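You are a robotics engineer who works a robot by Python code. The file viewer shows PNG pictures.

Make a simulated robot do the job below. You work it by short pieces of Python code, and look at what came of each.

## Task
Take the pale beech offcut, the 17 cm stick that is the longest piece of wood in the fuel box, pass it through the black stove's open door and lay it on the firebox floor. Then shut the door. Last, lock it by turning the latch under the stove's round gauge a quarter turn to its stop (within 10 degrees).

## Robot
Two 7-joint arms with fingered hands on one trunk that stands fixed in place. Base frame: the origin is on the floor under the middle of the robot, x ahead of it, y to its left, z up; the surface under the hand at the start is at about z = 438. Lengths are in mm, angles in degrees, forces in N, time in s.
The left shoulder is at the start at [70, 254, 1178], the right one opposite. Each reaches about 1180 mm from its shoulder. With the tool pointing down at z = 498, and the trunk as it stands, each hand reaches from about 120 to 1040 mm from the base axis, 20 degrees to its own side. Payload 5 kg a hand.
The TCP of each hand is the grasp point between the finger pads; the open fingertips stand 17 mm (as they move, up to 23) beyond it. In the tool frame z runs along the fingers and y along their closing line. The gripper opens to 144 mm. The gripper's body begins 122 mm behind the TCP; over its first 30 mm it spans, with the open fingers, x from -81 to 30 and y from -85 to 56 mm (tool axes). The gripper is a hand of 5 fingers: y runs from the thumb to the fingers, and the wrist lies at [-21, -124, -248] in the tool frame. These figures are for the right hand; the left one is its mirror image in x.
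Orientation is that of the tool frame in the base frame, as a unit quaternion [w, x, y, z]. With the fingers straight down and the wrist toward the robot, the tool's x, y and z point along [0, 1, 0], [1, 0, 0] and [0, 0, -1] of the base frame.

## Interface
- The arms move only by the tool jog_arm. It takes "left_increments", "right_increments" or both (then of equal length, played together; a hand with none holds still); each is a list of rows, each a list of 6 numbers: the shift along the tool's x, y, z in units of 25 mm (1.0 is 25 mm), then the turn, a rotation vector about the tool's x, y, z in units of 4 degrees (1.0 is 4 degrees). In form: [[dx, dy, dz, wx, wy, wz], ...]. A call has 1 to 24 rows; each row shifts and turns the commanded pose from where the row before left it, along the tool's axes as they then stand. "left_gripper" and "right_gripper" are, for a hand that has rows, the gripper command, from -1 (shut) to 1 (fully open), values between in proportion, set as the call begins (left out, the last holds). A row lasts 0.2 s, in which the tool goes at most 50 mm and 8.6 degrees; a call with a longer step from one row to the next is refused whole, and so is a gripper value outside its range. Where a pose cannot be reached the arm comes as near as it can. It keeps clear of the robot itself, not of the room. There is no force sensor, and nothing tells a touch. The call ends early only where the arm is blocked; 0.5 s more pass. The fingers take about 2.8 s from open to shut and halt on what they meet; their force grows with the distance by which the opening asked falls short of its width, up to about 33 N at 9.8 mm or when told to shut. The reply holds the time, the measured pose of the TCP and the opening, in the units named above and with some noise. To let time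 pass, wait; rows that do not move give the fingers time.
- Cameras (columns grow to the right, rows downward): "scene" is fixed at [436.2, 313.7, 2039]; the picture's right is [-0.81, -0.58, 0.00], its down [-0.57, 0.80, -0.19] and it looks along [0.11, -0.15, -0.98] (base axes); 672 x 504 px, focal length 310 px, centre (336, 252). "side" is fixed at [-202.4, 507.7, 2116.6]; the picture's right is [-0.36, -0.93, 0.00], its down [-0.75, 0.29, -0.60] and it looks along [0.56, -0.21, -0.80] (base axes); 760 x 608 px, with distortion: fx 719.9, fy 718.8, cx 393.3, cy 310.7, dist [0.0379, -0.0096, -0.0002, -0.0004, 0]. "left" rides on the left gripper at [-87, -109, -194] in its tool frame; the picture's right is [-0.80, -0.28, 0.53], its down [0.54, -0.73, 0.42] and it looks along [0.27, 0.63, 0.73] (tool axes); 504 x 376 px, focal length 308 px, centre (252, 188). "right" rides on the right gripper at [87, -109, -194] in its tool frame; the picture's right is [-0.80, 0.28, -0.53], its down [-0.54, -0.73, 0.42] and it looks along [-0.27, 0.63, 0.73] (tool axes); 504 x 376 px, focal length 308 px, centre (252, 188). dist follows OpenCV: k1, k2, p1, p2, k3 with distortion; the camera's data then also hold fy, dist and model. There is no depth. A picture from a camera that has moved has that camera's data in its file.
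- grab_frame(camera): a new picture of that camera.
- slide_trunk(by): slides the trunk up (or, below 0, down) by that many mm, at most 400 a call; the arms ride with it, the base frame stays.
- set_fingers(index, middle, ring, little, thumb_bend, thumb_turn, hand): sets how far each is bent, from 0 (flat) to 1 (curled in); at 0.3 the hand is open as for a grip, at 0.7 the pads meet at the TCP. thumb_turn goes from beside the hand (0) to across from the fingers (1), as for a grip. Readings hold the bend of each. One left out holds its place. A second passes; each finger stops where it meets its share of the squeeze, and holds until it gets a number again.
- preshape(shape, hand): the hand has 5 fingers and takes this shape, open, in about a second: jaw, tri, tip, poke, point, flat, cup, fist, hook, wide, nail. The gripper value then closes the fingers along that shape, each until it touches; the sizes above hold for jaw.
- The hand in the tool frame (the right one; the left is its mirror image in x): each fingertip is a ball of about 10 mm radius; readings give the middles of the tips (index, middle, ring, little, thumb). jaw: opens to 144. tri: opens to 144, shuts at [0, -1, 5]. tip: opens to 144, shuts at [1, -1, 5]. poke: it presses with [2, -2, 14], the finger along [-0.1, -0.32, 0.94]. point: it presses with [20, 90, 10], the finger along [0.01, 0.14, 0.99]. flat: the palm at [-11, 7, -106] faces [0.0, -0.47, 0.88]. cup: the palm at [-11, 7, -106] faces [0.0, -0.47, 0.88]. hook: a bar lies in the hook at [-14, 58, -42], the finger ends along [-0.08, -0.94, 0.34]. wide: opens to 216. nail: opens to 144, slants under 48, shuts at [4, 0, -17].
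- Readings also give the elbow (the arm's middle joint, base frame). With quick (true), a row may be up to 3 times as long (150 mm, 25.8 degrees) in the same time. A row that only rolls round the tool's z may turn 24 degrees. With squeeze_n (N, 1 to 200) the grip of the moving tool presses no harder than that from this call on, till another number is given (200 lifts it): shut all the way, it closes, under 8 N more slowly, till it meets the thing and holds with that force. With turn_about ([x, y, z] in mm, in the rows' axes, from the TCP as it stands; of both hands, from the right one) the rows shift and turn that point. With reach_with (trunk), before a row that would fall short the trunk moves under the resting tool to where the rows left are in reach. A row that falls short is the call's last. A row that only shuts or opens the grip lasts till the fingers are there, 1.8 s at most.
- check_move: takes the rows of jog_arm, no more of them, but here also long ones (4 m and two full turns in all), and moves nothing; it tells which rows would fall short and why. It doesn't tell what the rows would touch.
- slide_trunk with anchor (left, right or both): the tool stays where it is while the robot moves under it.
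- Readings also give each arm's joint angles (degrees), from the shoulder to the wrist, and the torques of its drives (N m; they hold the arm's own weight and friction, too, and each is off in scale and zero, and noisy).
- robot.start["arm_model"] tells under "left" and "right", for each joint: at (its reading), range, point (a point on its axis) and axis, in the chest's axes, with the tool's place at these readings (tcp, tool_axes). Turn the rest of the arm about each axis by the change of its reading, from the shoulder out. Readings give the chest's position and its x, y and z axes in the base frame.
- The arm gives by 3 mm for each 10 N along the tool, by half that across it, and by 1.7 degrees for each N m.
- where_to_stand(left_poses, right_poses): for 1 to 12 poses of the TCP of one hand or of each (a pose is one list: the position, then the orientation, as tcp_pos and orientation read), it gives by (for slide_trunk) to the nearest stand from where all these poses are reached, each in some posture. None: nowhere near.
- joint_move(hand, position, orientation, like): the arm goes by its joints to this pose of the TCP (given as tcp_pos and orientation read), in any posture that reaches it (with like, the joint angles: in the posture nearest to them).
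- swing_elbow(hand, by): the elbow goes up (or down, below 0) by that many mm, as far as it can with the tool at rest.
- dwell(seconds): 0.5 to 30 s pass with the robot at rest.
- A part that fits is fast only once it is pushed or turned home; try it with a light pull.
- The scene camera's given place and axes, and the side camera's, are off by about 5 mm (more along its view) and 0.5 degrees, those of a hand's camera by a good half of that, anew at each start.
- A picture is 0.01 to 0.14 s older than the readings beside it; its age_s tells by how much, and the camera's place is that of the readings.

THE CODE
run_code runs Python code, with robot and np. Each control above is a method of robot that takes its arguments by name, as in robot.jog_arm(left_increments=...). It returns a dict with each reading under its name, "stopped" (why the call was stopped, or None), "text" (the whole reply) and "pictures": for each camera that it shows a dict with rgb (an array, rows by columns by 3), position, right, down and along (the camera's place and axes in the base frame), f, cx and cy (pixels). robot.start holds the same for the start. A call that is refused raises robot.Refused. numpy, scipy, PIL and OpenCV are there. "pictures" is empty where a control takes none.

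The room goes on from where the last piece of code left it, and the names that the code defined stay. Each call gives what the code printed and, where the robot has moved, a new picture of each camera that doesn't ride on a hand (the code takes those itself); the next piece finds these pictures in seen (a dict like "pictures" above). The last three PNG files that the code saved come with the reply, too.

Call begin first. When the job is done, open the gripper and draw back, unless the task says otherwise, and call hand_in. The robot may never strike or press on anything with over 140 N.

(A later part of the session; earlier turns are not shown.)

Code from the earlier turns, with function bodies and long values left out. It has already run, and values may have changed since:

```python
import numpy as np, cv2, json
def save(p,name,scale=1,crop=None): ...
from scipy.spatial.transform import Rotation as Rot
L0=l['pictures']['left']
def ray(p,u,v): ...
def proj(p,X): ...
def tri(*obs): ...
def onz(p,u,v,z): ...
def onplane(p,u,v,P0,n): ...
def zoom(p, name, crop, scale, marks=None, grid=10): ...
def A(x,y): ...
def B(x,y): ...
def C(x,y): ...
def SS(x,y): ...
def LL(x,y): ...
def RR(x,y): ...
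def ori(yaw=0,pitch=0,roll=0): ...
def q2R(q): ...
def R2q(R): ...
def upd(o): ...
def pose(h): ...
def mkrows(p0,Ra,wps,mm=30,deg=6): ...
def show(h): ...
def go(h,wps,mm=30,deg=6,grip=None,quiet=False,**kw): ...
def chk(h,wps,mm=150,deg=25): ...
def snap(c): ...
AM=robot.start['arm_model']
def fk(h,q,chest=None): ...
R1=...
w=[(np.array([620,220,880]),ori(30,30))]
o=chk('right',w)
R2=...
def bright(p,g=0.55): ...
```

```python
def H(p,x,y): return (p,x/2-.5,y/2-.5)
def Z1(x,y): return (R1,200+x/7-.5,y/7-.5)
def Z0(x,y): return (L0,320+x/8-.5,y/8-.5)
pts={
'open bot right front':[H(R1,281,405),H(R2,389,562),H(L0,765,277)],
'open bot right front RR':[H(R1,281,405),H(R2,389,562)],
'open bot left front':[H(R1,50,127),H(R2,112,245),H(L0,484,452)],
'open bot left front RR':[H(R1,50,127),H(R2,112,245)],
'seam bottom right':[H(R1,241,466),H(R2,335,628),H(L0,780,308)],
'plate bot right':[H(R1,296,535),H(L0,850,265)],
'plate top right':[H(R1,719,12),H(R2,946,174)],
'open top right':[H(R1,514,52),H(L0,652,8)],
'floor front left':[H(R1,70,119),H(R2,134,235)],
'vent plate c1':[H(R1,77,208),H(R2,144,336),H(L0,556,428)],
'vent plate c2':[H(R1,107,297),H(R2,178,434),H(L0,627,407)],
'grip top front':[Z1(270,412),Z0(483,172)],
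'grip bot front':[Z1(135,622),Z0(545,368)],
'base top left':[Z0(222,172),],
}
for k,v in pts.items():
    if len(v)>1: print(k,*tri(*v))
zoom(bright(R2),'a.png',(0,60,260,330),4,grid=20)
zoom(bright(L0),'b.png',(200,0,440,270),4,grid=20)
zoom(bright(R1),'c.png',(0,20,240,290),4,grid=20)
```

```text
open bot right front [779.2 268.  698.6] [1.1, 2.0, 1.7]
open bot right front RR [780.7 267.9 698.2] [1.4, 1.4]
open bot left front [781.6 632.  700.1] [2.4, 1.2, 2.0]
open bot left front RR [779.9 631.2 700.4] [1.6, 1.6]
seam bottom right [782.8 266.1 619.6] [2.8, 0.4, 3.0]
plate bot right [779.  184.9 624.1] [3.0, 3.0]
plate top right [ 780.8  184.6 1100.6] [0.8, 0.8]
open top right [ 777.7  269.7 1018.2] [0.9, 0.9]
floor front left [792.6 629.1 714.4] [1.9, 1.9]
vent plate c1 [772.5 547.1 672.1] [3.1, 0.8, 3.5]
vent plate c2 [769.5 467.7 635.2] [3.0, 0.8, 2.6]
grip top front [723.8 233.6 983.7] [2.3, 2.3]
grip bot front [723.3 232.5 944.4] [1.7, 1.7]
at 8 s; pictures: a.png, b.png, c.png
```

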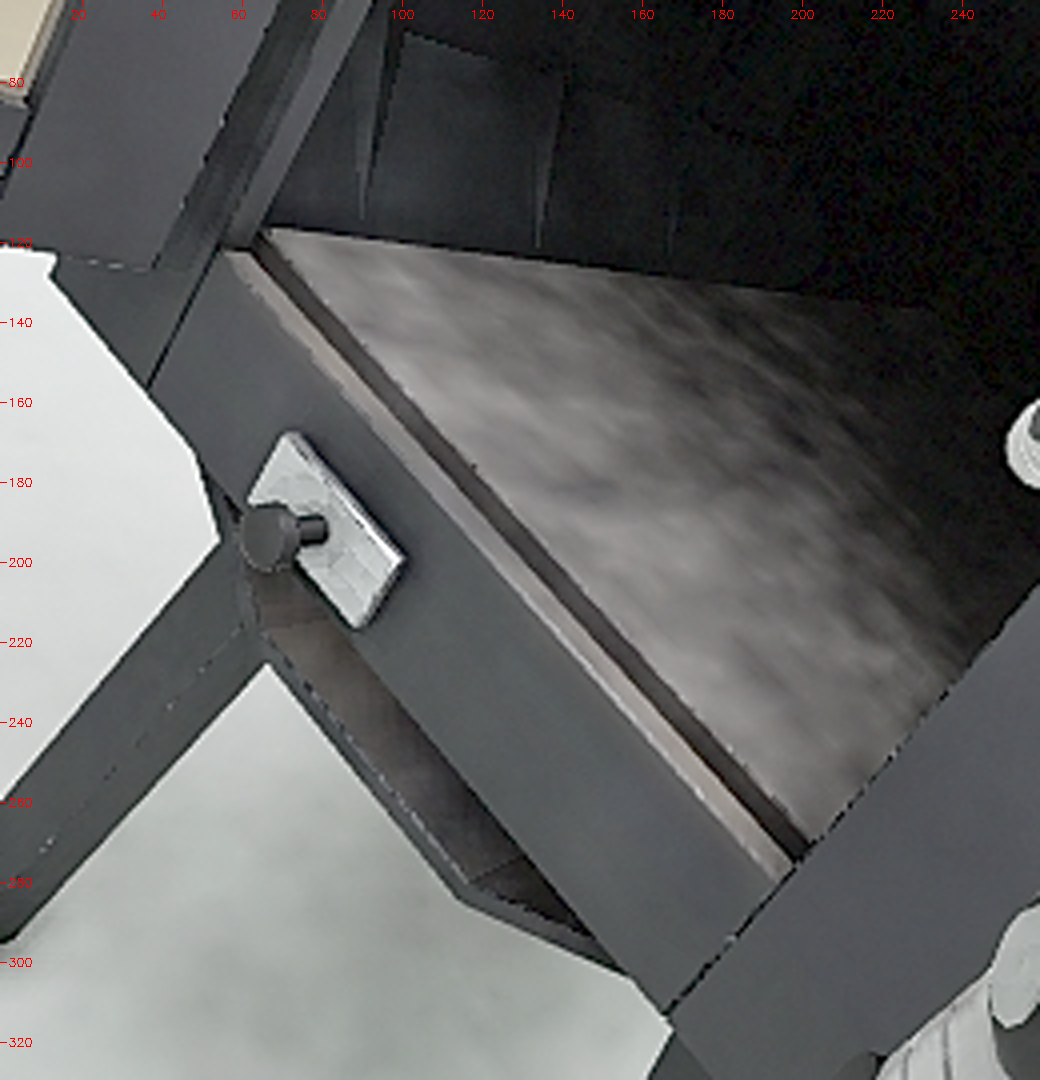

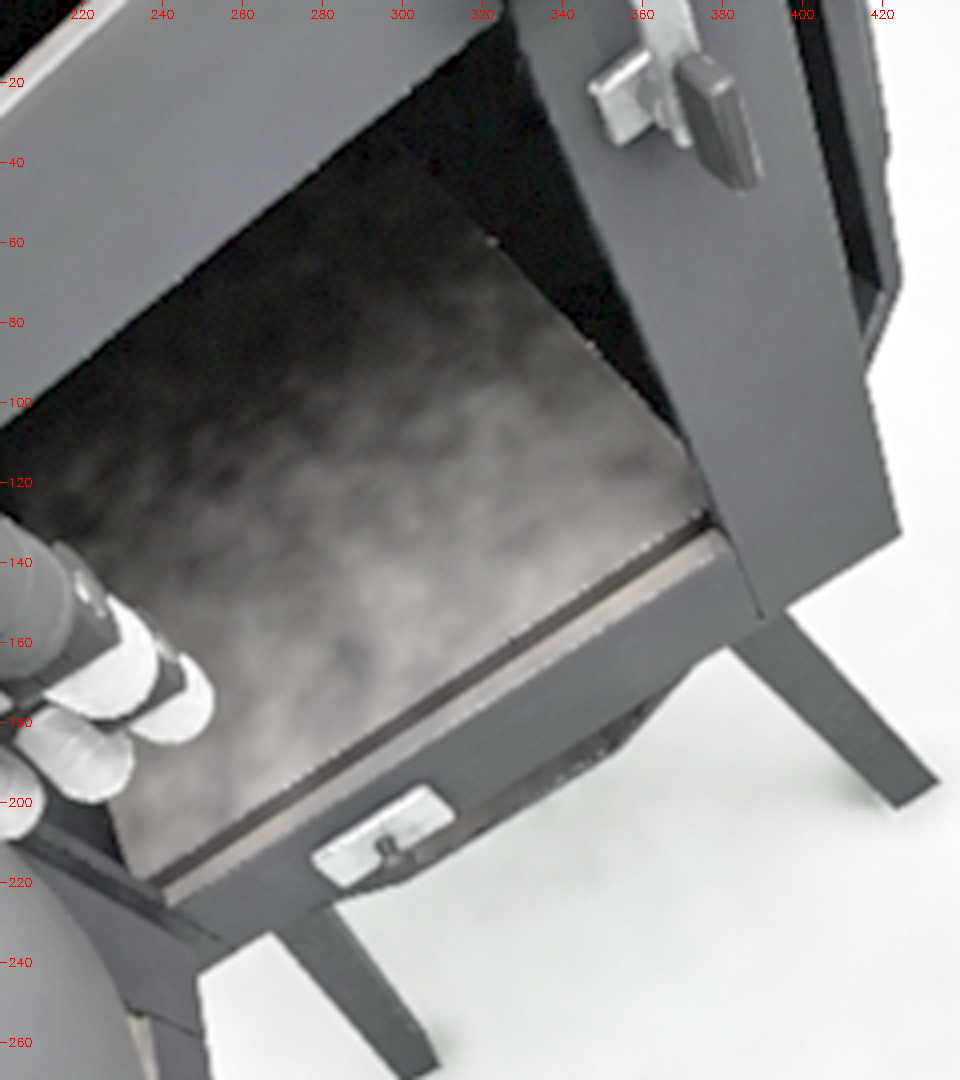

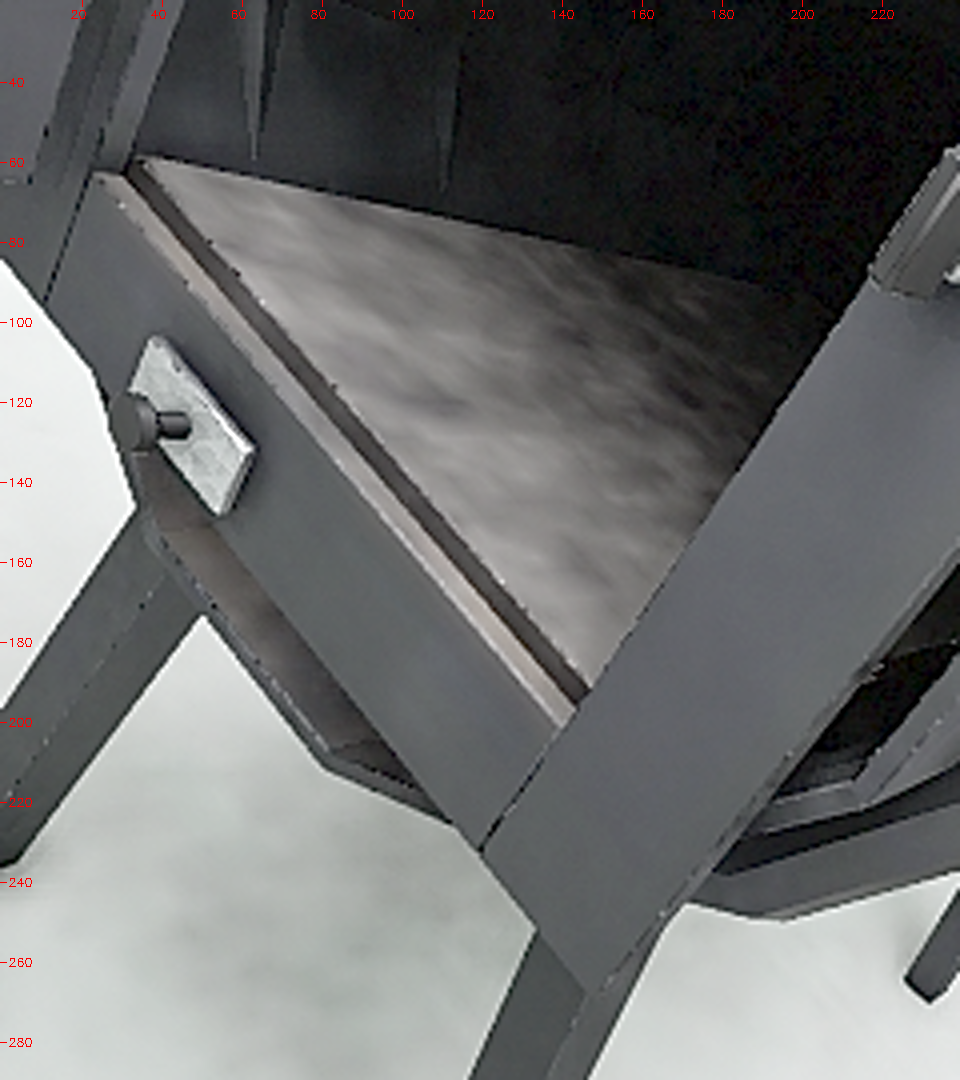

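```python
def lineplane(p,a,b):
    o,d1=ray(p,*a); o,d2=ray(p,*b); n=np.cross(d1,d2); return o,n/np.linalg.norm(n)
def line2(obs,axis,val):
    A_=[];b_=[]
    for p,a,b in obs:
        o,n=lineplane(p,a,b); A_.append(n); b_.append(n@o)
    e=np.zeros(3); e[axis]=100; A_.append(e); b_.append(val*100)
    X=np.linalg.lstsq(np.array(A_),np.array(b_),rcond=None)[0]
    return X,(np.array(A_)@X-b_)
f=lambda x0,y0,s:(lambda x,y:(x0+x/s-.5,y0+y/s-.5))
a_=f(0,60,4);b_=f(200,0,4);c_=f(0,20,4)
ob=[(R2,a_(270,229),a_(810,845)),(L0,b_(150,880),b_(705,513)),(R1,c_(142,157),c_(590,688))]
for y in (300,450,600): print('floor front edge',*line2(ob,1,y))
ob=[(R2,a_(226,252),a_(778,883)),(L0,b_(166,905),b_(728,553)),(R1,c_(92,174),c_(563,732))]
for y in (300,450,600): print('sill front edge',*line2(ob,1,y))
w=[(np.array([600,100,880]),ori(30,25)),(np.array([640,-150,880]),ori(20,10)),(np.array([600,-600,760]),ori(10,-10))]
o=chk('right',w)
if 'fall short' not in o['text']:
    go('right',w)
    R3=snap('right'); save(R3,'r.png',2)
```

```text
floor front edge [803.7 300.  704. ] [ 0.9  0.2 -1.1 -0. ]
floor front edge [799.9 450.  708.4] [ 1.2  0.3 -1.5 -0. ]
floor front edge [796.1 600.  712.8] [ 1.5  0.4 -1.9 -0. ]
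sill front edge [776.1 300.  702.4] [ 1.3  0.3 -1.7 -0. ]
sill front edge [782.1 450.  697.3] [ 2.1  0.5 -2.6 -0. ]
sill front edge [788.2 600.  692.2] [ 2.8  0.7 -3.5 -0. ]
every row is in reach
right fingertips at the last pose, as now bent (base frame): [[679.0, -576.0, 737.0], [685.0, -601.0, 736.0], [691.0, -623.0, 742.0], [696.0, -644.0, 769.0], [522.0, -614.0, 767.0]]
right tcp [ 602.4 -598.9  755. ] q [-0.057, 0.639, 0.764, -0.064] w 143.9 
  j [41.1, 87.3, -58.7, 103.5, 79.9, -46.2, 8.4] elbow [117.2, -720.9, 1150.8] chestz 1178.0 
  tq [20.81, 25.72, 22.47, 4.52, -0.03, 1.66, 0.05]
at 16 s; pictures: scene, side, r.png
```

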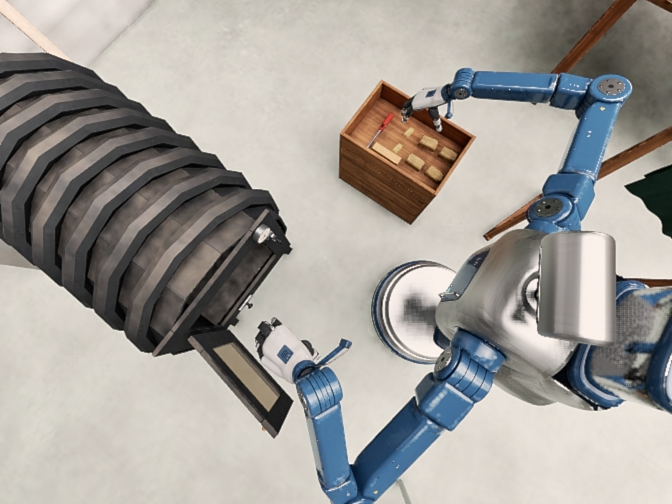

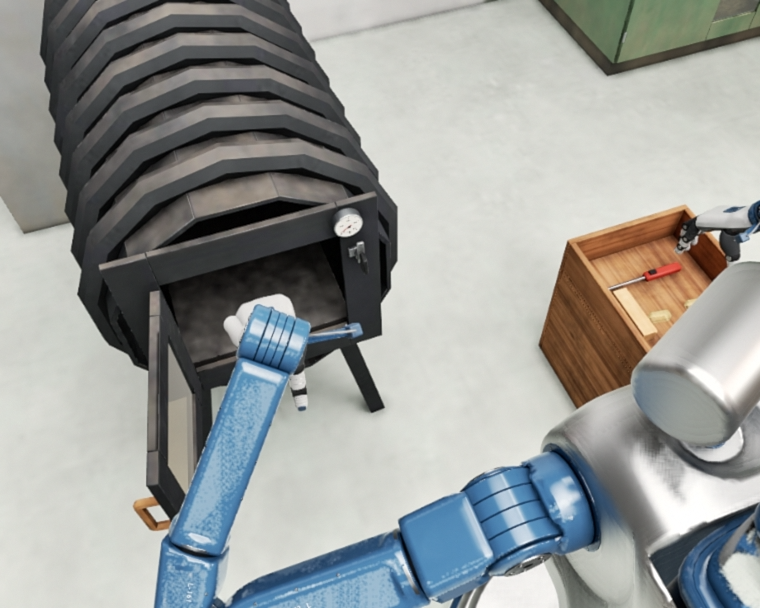

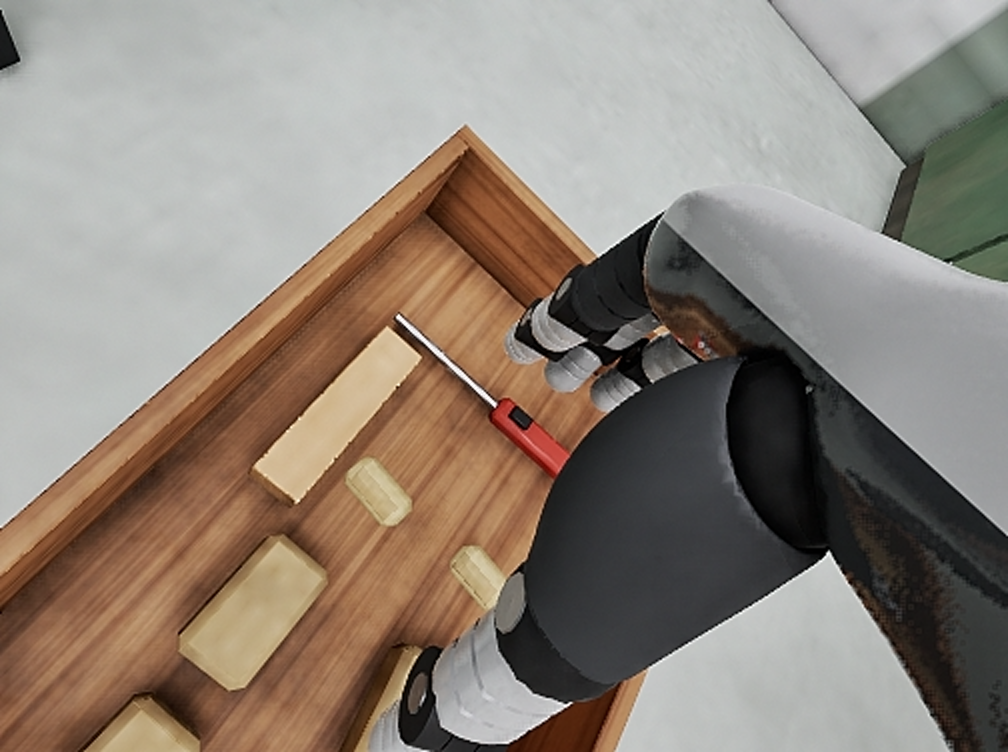

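```python
w=[(np.array([700,-640,740]),ori(70,5))]
o=chk('right',w)
if 'fall short' not in o['text']:
    go('right',w)
    R4=snap('right'); save(R4,'r.png',2)
zoom(R3,'a.png',(100,130,240,280),7)
```

```text
every row is in reach
right fingertips at the last pose, as now bent (base frame): [[721.0, -561.0, 743.0], [745.0, -569.0, 743.0], [766.0, -576.0, 749.0], [785.0, -588.0, 775.0], [673.0, -718.0, 731.0]]
right tcp [ 700.1 -641.4  743. ] q [0.01, 0.173, 0.984, 0.044] w 143.9 
  j [51.2, 65.4, -54.5, 58.0, 120.2, -77.6, -89.5] elbow [254.3, -671.2, 1055.7] chestz 1172.2 
  tq [29.74, 22.92, 19.3, 6.45, 2.75, 0.1, 0.18]
at 19 s; pictures: scene, side, r.png, a.png
```

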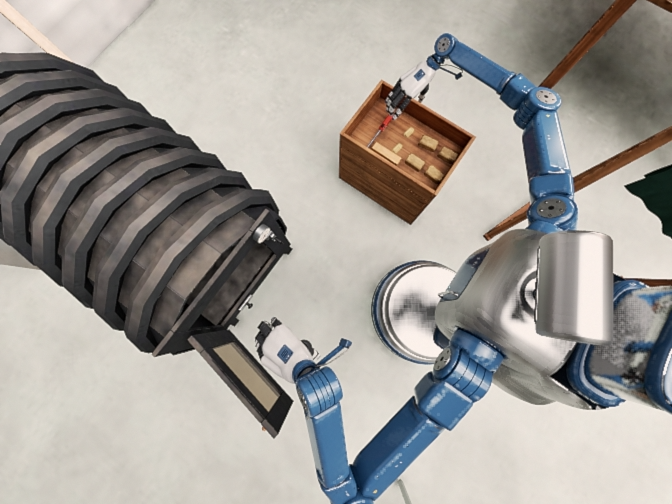

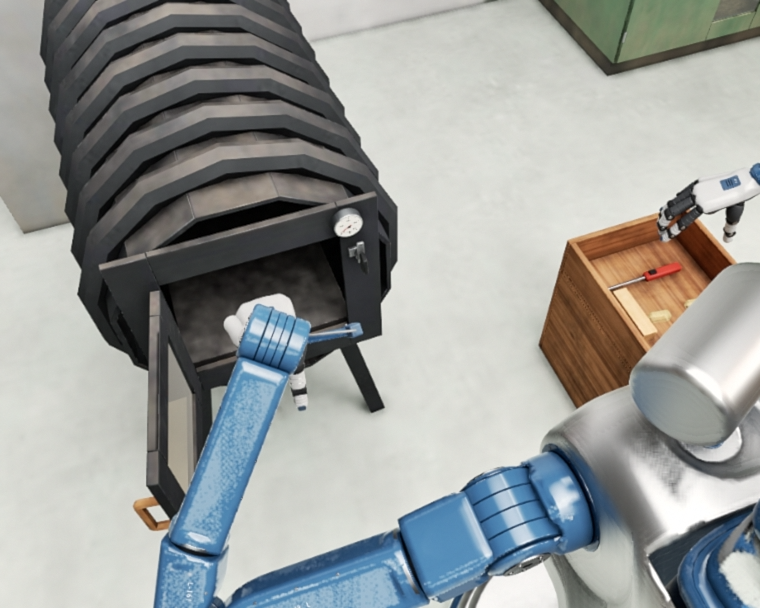

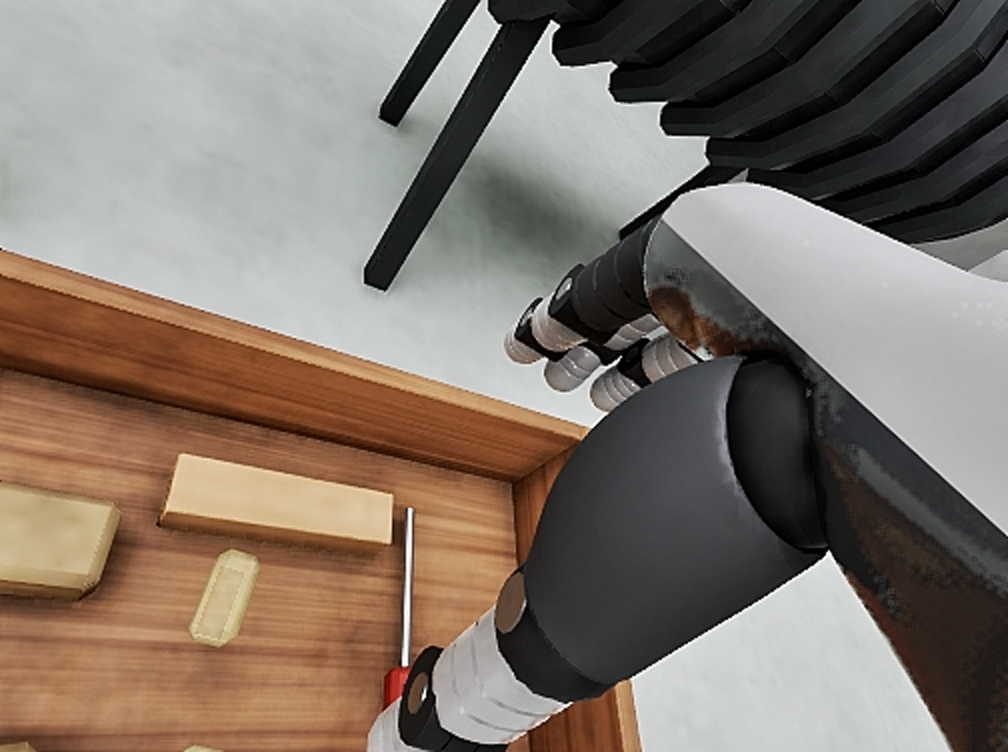

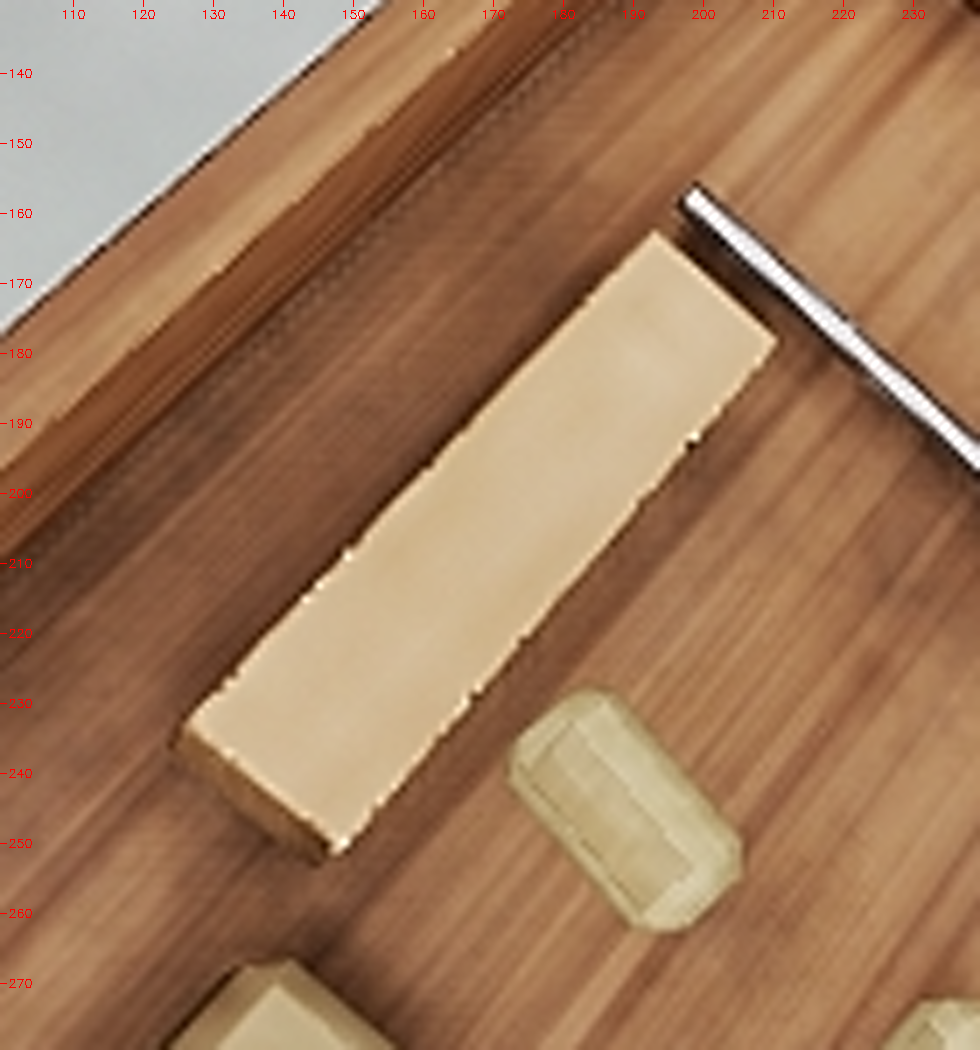

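```python
z3=lambda x,y:(R3,100+x/7-.5,130+y/7-.5)
pts={
'near left':[z3(185,722),H(R4,179,454)],
'near right':[z3(340,855),H(R4,164,510)],
'far left':[z3(655,230),H(R4,392,494),RR(252,604)],
'far right':[z3(778,341),H(R4,391,544),RR(281,615)],
'near right bottom':[z3(320,865),H(R4,159,526)],
'lighter tip':[z3(690,192),H(R4,410,508)],
'firelighter c':[z3(610,820),H(R4,225,597)],
'box inner floor corner':[H(R3,427,212),H(R4,513,483)],
'box top outer corner':[H(R3,465,125),RR(284,453)],
}
for k,v in pts.items():
    print(k,*tri(*v))
for nm,p,uv in [('fl',R4,[(230,549),(258,562),(237,637),(215,647),(190,636),(220,555)])]:
    for u in uv: print(nm,onz(*H(p,*u),450))
ob=[(R3,(0/2,527/2),(465/2,125/2)),(R4,(0,249/2),(586/2,427/2))]
for x in (600,700,800): print('wall top outer',*line2(ob,0,x))
ob=[(R3,(0/2,577/2),(465/2,143/2)),(R4,(0,276/2),(578/2,442/2))]
for x in (600,700,800): print('wall top inner',*line2(ob,0,x))
zoom(R4,'a.png',(60,200,230,340),6)
```

```text
near left [ 614.5 -516.5  471.6] [3.0, 3.0]
near right [ 613.7 -559.8  473.5] [2.3, 2.3]
far left [ 781.1 -516.4  473.1] [1.5, 3.7, 2.6]
far right [ 785.2 -558.   467.3] [0.7, 3.8, 3.1]
near right bottom [ 616.  -559.9  441.5] [2.3, 2.3]
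lighter tip [ 807.1 -515.6  452.3] [2.4, 2.4]
firelighter c [ 667.1 -605.3  445.3] [1.0, 1.0]
box inner floor corner [ 925.6 -465.   447.2] [1.7, 1.7]
box top outer corner [ 952.5 -444.5  547.1] [1.2, 1.2]
fl [ 662.3 -573.   450. ]
fl [ 683.4 -579.8  450. ]
fl [ 678.  -632.3  450. ]
fl [ 665.1 -639.5  450. ]
fl [ 648.3 -633.6  450. ]
fl [ 656.4 -578.2  450. ]
wall top outer [ 600.  -445.1  545.8] [0. 0. 0.]
wall top outer [ 700.  -445.   546.3] [ 0. -0.  0.]
wall top outer [ 800.  -444.9  546.8] [ 0. -0.  0.]
wall top inner [ 600.  -461.5  542.1] [-0.  0.  0.]
wall top inner [ 700.  -459.4  539.5] [-0. -0. -0.]
wall top inner [ 800.  -457.4  537. ] [-0.  0.  0.]
at 19 s; pictures: a.png
```

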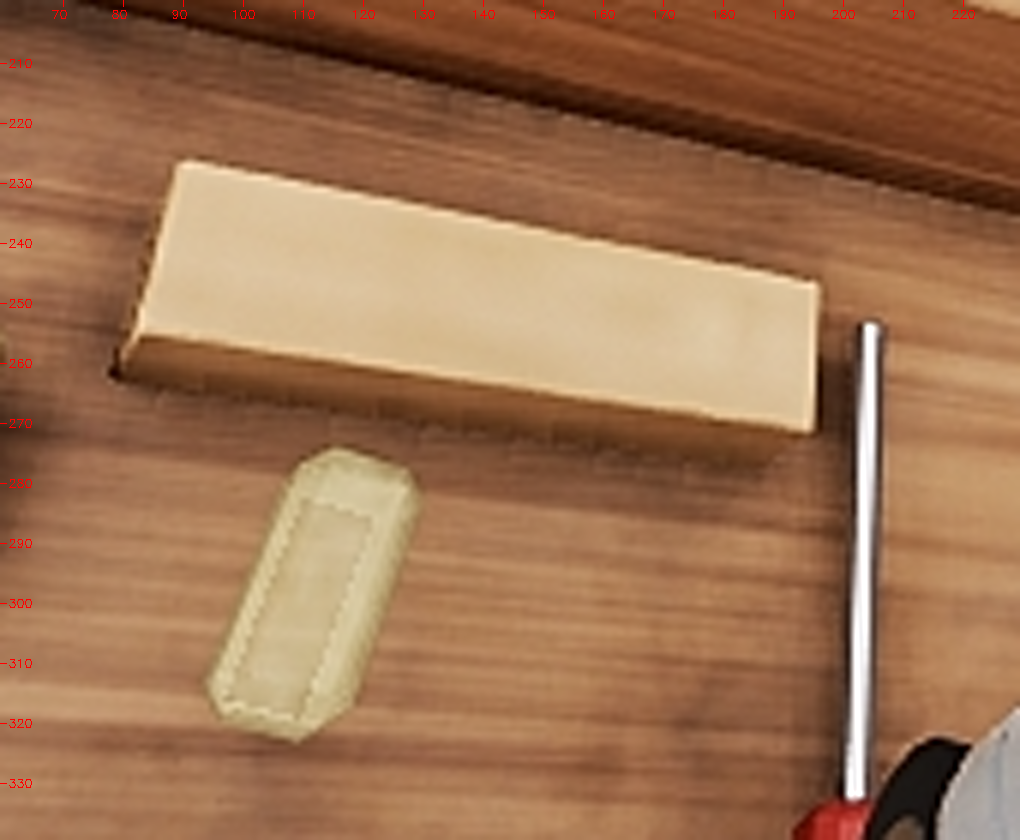

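```python
w=[(np.array([490,460,1230]),ori(0,0)),(np.array([420,800,1230]),ori(0,0))]
o=chk('left',w)
if 'fall short' not in o['text']:
    go('left',w)
    L1=snap('left'); save(L1,'l.png',2)
o=upd(robot.preshape(shape='tri',hand='right')); print(o['right_fingertips'],o['right_bend'],o['right_gripper_width'])
for g in (0.3,0,-0.2,-0.4,-0.7,-1):
    o=upd(robot.jog_arm(right_increments=[[0]*6],right_gripper=g)); print(g,o['right_fingertips'],o['right_bend'],o['right_gripper_width'])
o=upd(robot.jog_arm(right_increments=[[0]*6],right_gripper=0))
save(snap('right'),'r.png',2)
```

```text
every row is in reach
left fingertips at the last pose, as now bent (base frame): [[501.0, 792.0, 1223.0], [502.0, 817.0, 1222.0], [503.0, 840.0, 1228.0], [500.0, 862.0, 1254.0], [337.0, 801.0, 1225.0]]
left tcp [ 421.4  798.9 1229.3] q [0.002, 0.707, 0.707, -0.002] w 143.6 
  j [6.1, 77.0, 57.4, 91.6, 78.7, -115.5, -10.1] elbow [94.8, 716.6, 1104.9] chestz 1179.7 
  tq [12.97, 41.81, 9.39, 6.3, 0.35, 1.84, 0.14]
[[11.4, 80.1, 4.6], [-12.7, 81.7, 6.5], [-36.8, -10.9, -70.9], [-52.0, -12.3, -81.0], [-0.9, -82.9, 2.9]] [0.31, 0.3, 0.92, 0.93, 0.31, 0.97] 142.3
0.3 [[11.9, 57.3, 6.6], [-11.4, 57.1, 6.4], [-34.8, -9.2, -77.8], [-51.2, -10.9, -86.5], [-0.1, -57.9, 4.2]] [0.44, 0.44, 0.95, 0.96, 0.44, 0.99] 93.8
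0 [[12.1, 45.2, 5.9], [-13.2, 44.2, 6.4], [-34.8, -9.2, -77.8], [-51.7, -11.6, -87.6], [-0.1, -47.1, 4.1]] [0.5, 0.5, 0.95, 0.96, 0.5, 1.0] 71.1
-0.2 [[11.7, 38.0, 5.4], [-11.8, 39.1, 4.7], [-34.8, -9.2, -77.8], [-51.1, -11.1, -88.0], [0.1, -39.4, 3.7]] [0.54, 0.54, 0.95, 0.96, 0.53, 1.0] 57.9
-0.4 [[11.6, 30.8, 6.2], [-12.4, 30.6, 5.4], [-35.1, -9.7, -79.2], [-51.0, -11.9, -87.9], [-0.3, -31.7, 4.0]] [0.59, 0.59, 0.95, 0.96, 0.58, 1.0] 42.1
-0.7 [[12.8, 20.4, 5.5], [-11.8, 20.7, 5.1], [-35.0, -10.6, -77.5], [-50.5, -10.6, -87.9], [0.4, -22.0, 4.9]] [0.64, 0.64, 0.95, 0.96, 0.65, 1.0] 19.7
-1 [[13.2, 6.4, 4.8], [-13.6, 5.9, 4.9], [-34.7, -9.9, -82.3], [-51.4, -10.9, -90.9], [0.3, -3.3, 3.7]] [0.71, 0.71, 0.97, 0.98, 0.7, 1.0] 0.0
at 33 s; pictures: scene, side, l.png, r.png
```

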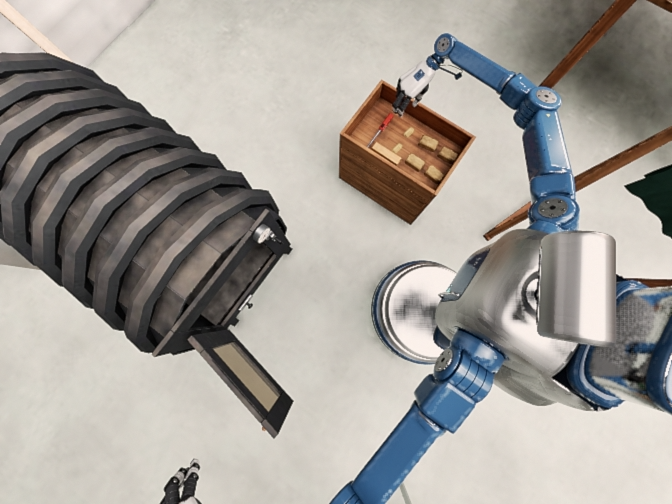

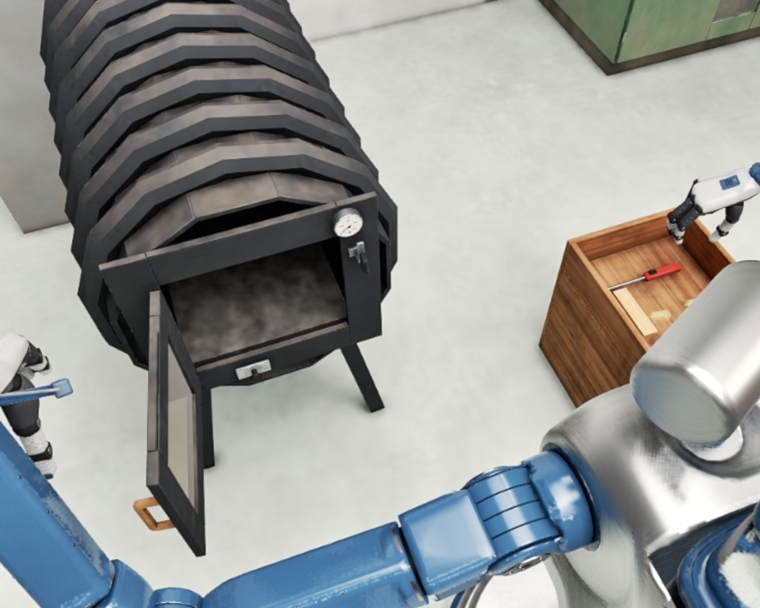

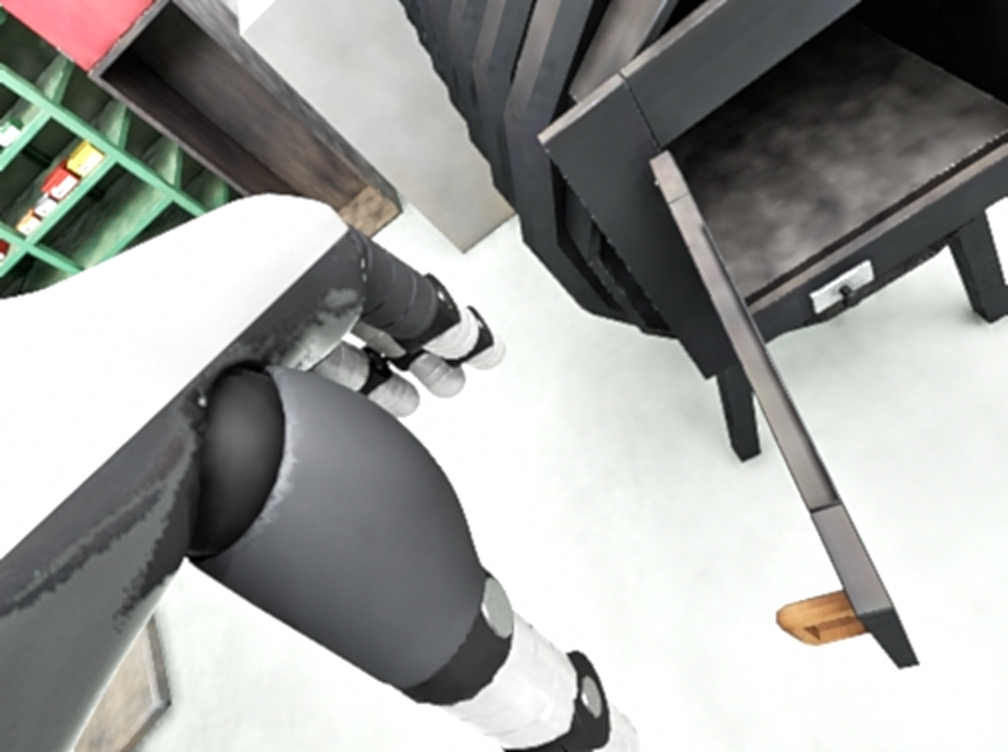

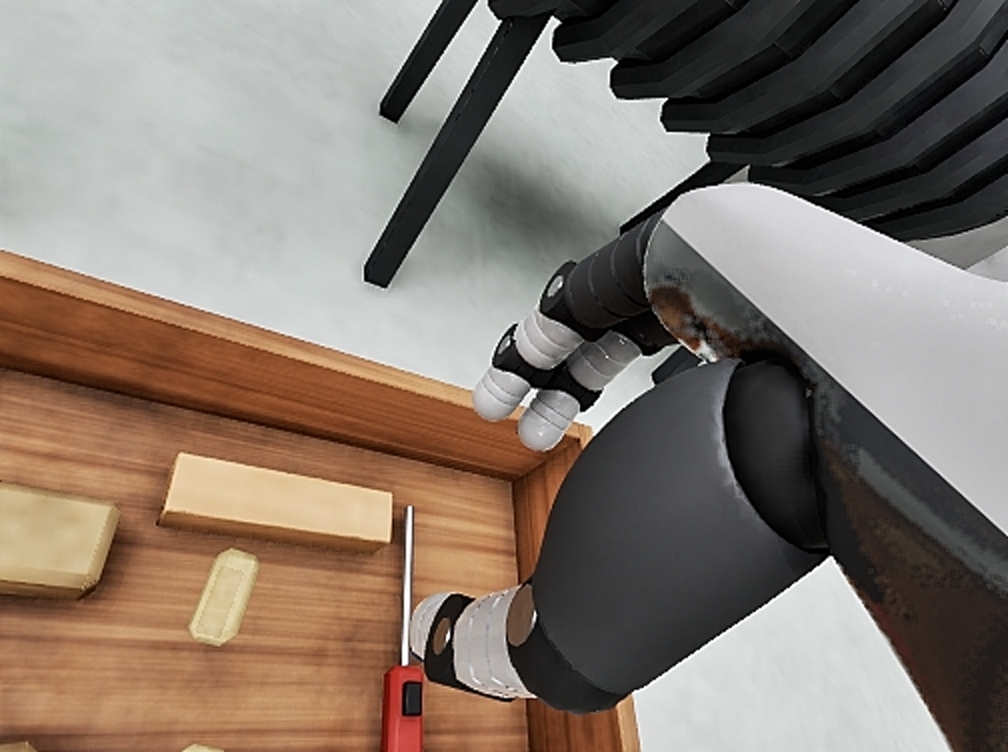

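```python
print(onz(*H(L1,170,705),0),onz(*H(L1,150,620),0), onz(*H(L1,400,210),0))
w=[(np.array([470,900,1340]),ori(0,20))]
o=chk('left',w)
if 'fall short' not in o['text']:
    go('left',w)
    L2=snap('left'); save(L2,'l.png',2)
sd1=seen['side']; sc1=seen['scene']
zoom(bright(sd1),'a.png',(110,270,260,570),4,grid=20)
```

```text
[1144.4 2793.8    0. ] [1510.9 2942.8    0. ] [2657.2 1392.8    0. ]
every row is in reach
left fingertips at the last pose, as now bent (base frame): [[546.0, 893.0, 1362.0], [548.0, 918.0, 1362.0], [546.0, 941.0, 1367.0], [534.0, 963.0, 1392.0], [392.0, 902.0, 1308.0]]
left tcp [ 467.4  900.8 1337.8] q [0.125, 0.694, 0.698, 0.123] w 143.6 
  j [11.1, 86.5, 53.8, 70.2, 85.1, -96.3, -22.5] elbow [90.0, 723.3, 1182.7] chestz 1179.7 
  tq [11.84, 45.75, 9.2, 10.05, 1.42, 2.3, 0.18]
at 35 s; pictures: scene, side, l.png, a.png
```

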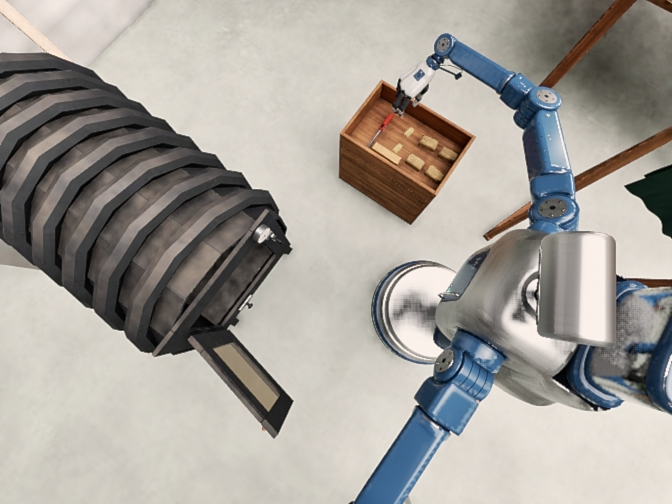

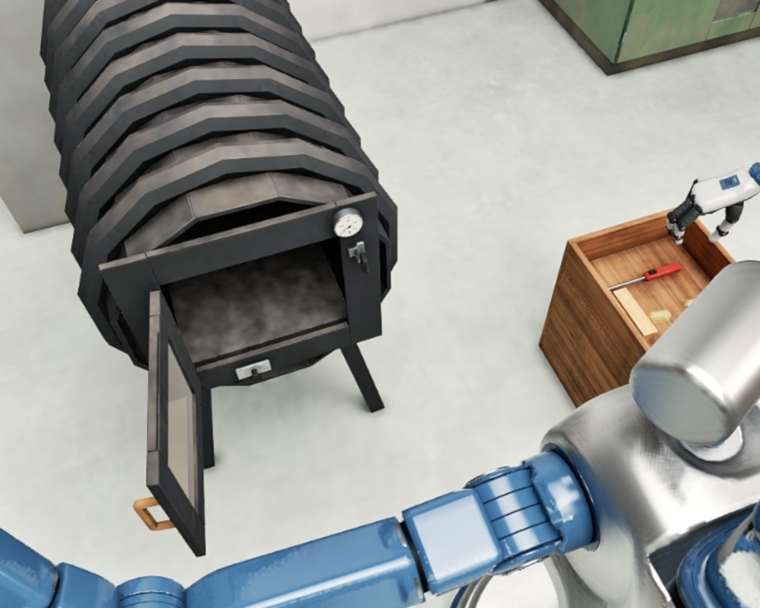

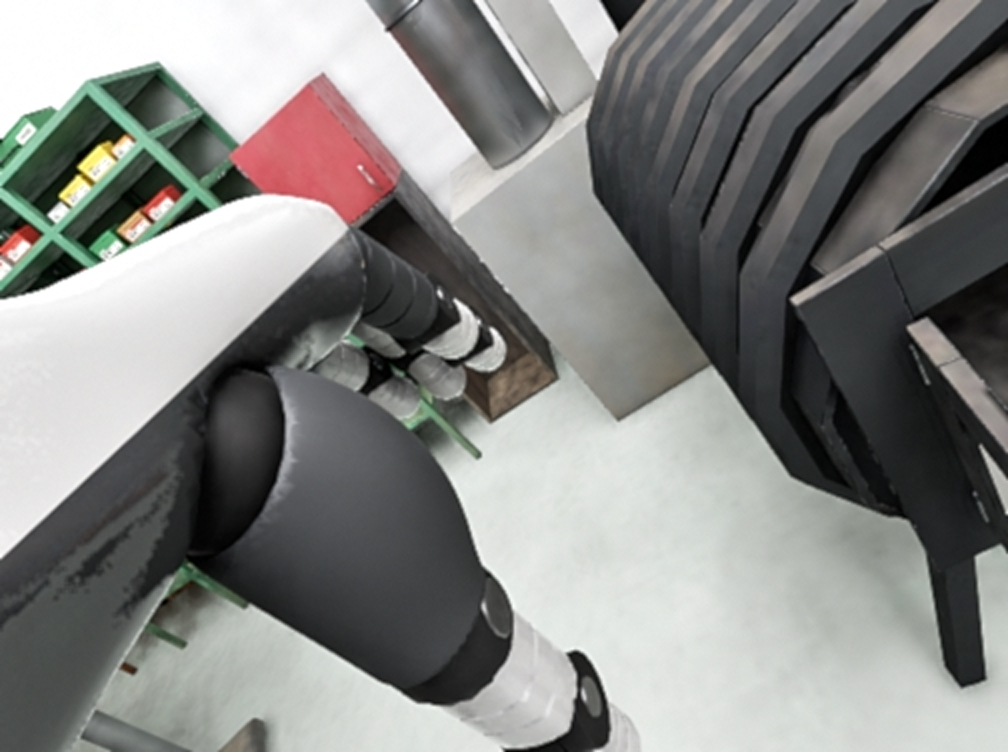

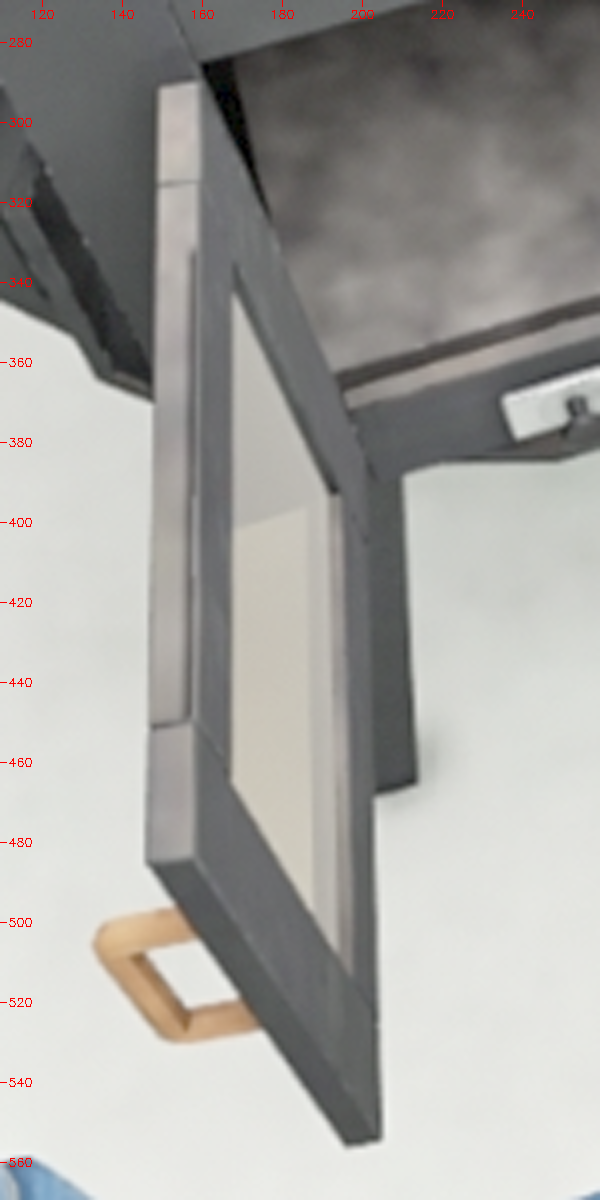

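```python
from scipy.optimize import least_squares
def ik(h,p,R,q0,chest):
    rg=np.array(AM[h]['range'])
    def res(q):
        t,Rt,_=fk(h,q,chest)
        return np.r_[t-p,Rot.from_matrix(R.T@Rt).as_rotvec()*300,(q-q0)*0.01]
    s=least_squares(res,np.clip(q0,rg[:,0]+.1,rg[:,1]-.1),bounds=(rg[:,0],rg[:,1]))
    return s.x,np.linalg.norm(s.fun[:6])
q=np.array([51.8,13,-75,120,-1,-78,60.]);
print(fk('right',[80,0,0,2,0,0,0],1000)[2])
for chest in (950,1000,1050,1178):
  for p,y,pi in [((880,410,730),10,15),((880,410,730),15,20),((865,400,730),10,12)]:
    qq,e=ik('right',np.array(p),ori(y,pi),q,chest); P=fk('right',qq,chest)[2]
    print(chest,p,y,pi,qq,round(e,1),'elbow',P[3],'wrist',P[5], np.linalg.norm(P[5]-P[1]).round())
o=robot.where_to_stand(right_poses=[[708,-538,458]+R2q(ori(90,10)),[880,410,730]+R2q(ori(10,15))]); print(o['text'])
```

```text
[[  69.9 -171.9 1000.6]
 [  69.9 -253.9 1000.6]
 [ 208.1 -253.9  976.3]
 [ 536.9 -253.9  954.1]
 [ 668.9 -253.9  900. ]
 [ 959.8 -253.9  859.2]
 [1014.3 -253.9  851.6]]
950 (880, 410, 730) 10 15 [ 88.5 -23.  -90.   42.8  41.5 -61.8  68.3] 13.3 elbow [486.8 -38.7 940. ] wrist [695.7 341.1 934.6] 864.0
950 (880, 410, 730) 15 20 [ 78.7 -23.  -73.1  45.3  20.8 -62.5  59.4] 0.0 elbow [481.5 -40.1 879. ] wrist [690.6 337.2 920.7] 858.0
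950 (865, 400, 730) 10 12 [ 89.5 -23.  -89.9  43.   45.7 -64.2  66.4] 6.1 elbow [486.9 -38.7 947.2] wrist [695.  341.6 945.6] 863.0
1000 (880, 410, 730) 10 15 [ 84.  -23.  -90.   42.4  36.7 -60.2  69.7] 14.5 elbow [484.7 -38.7 957.1] wrist [695.1 339.6 934.9] 865.0
1000 (880, 410, 730) 15 20 [ 76.  -23.  -76.3  44.   19.3 -59.5  62.1] 0.0 elbow [476.9 -39.6 907.5] wrist [690.6 337.2 920.7] 861.0
1000 (865, 400, 730) 10 12 [ 85.  -23.  -89.9  42.7  41.  -62.6  67.8] 7.1 elbow [485.4 -38.7 964.1] wrist [694.6 340.5 945.6] 864.0
1050 (880, 410, 730) 10 15 [ 79.5 -23.  -90.   41.6  32.  -58.1  71. ] 17.4 elbow [480.  -38.7 974.8] wrist [693.8 336.3 935.1] 867.0
1050 (880, 410, 730) 15 20 [ 78.  -23.  -89.6  41.6  26.5 -54.3  70.1] 0.6 elbow [477.9 -38.7 964.2] wrist [690.4 336.6 920.7] 866.0
1050 (865, 400, 730) 10 12 [ 80.4 -23.  -90.   41.9  36.3 -60.5  69. ] 9.5 elbow [481.2 -38.7 981.4] wrist [693.3 337.6 945.5] 866.0
1178 (880, 410, 730) 10 15 [ 68.6 -23.  -90.   37.3  20.  -50.6  74.8] 32.7 elbow [ 458.2  -38.8 1026.2] wrist [685.7 319.1 936.7] 875.0
1178 (880, 410, 730) 15 20 [ 67.2 -23.  -90.   36.8  14.  -46.3  75. ] 17.7 elbow [ 454.3  -38.8 1016.8] wrist [682.4 317.  920.6] 876.0
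1178 (865, 400, 730) 10 12 [ 69.3 -23.  -90.   37.8  24.6 -53.   72.2] 23.7 elbow [ 460.1  -38.8 1031.3] wrist [685.7 321.3 946. ] 874.0
by: None
at 35 s; pictures: scene, side
```

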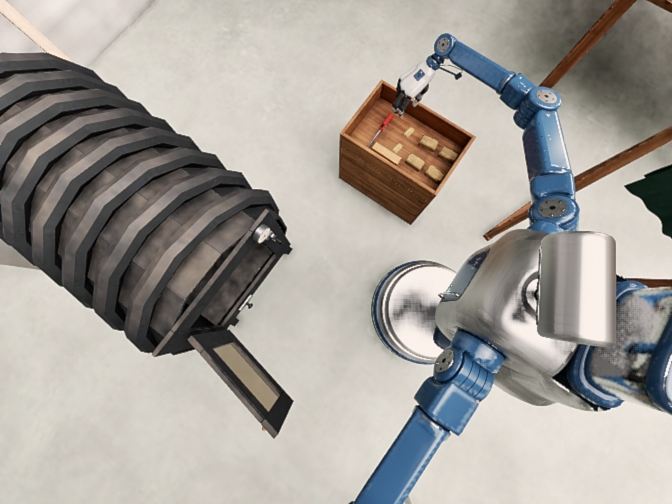

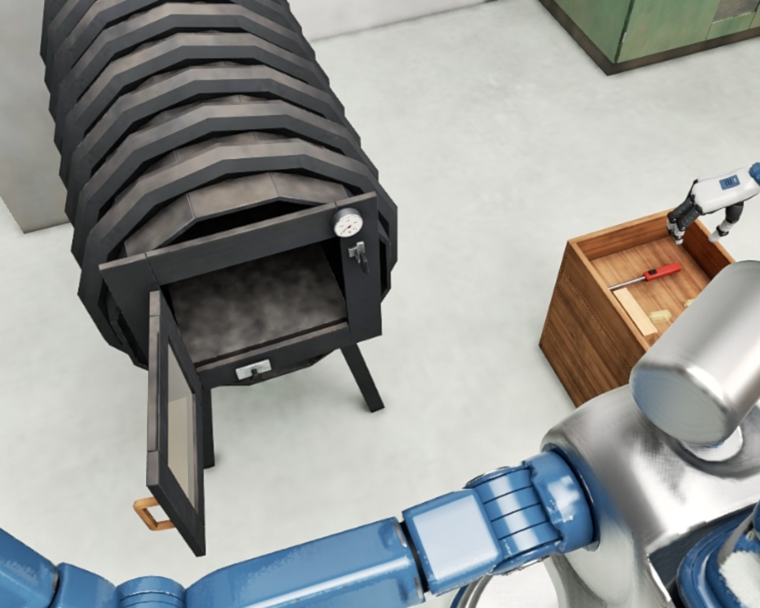

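```python
print(robot.where_to_stand(right_poses=[[708,-538,458]+R2q(ori(90,10))])['text'])
for p,y,pi in [((865,395,730),10,20),((865,405,730),10,20),((865,385,730),10,20),((875,405,730),15,22),((880,410,730),15,25),((855,390,730),10,15),((855,380,730),10,15),((870,400,730),15,18),((860,370,730),10,20)]:
    o=robot.where_to_stand(right_poses=[list(p)+R2q(ori(y,pi))])
    qq,e=ik('right',np.array(p),ori(y,pi),q,930); P=fk('right',qq,930)[2]
    print(p,y,pi,o['text'],qq,round(e,1),P[5])
```

```text
by: -200.0
(865, 395, 730) 10 20 by: -200.0 [ 75.6 -23.  -66.2  50.7  12.3 -71.5  60. ] 0.0 [670.  339.  920.7]
(865, 405, 730) 10 20 by: -200.0 [ 81.2 -23.  -75.6  48.1  21.7 -69.   65.4] 0.0 [670.  349.  920.7]
(865, 385, 730) 10 20 by: -200.0 [ 73.3 -22.3 -63.   53.1   9.2 -72.8  57.8] 0.0 [670.  329.  920.7]
(875, 405, 730) 15 22 by: -200.0 [ 73.8 -22.9 -63.5  50.4  10.3 -66.1  55. ] 0.0 [679.3 330.5 913.6]
(880, 410, 730) 15 25 by: -200.0 [ 73.3 -22.8 -64.8  50.6   7.5 -64.2  57.4] 0.0 [675.3 333.1 902.4]
(855, 390, 730) 10 15 by: -200.0 [ 77.9 -23.  -66.8  49.3  19.3 -73.6  58.3] 0.0 [677.1 337.  937.6]
(855, 380, 730) 10 15 by: -200.0 [ 74.3 -22.9 -60.9  51.8  13.3 -75.5  54.8] 0.0 [677.1 327.  937.6]
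(870, 400, 730) 15 18 by: -200.0 [ 75.9 -23.  -63.9  48.7  16.1 -67.8  53.3] 0.0 [687.2 329.  927.7]
(860, 370, 730) 10 20 by: -200.0 [ 72.3 -19.9 -63.2  57.6   9.2 -74.7  57.8] 0.0 [665.  314.  920.7]
at 35 s; pictures: scene, side
```

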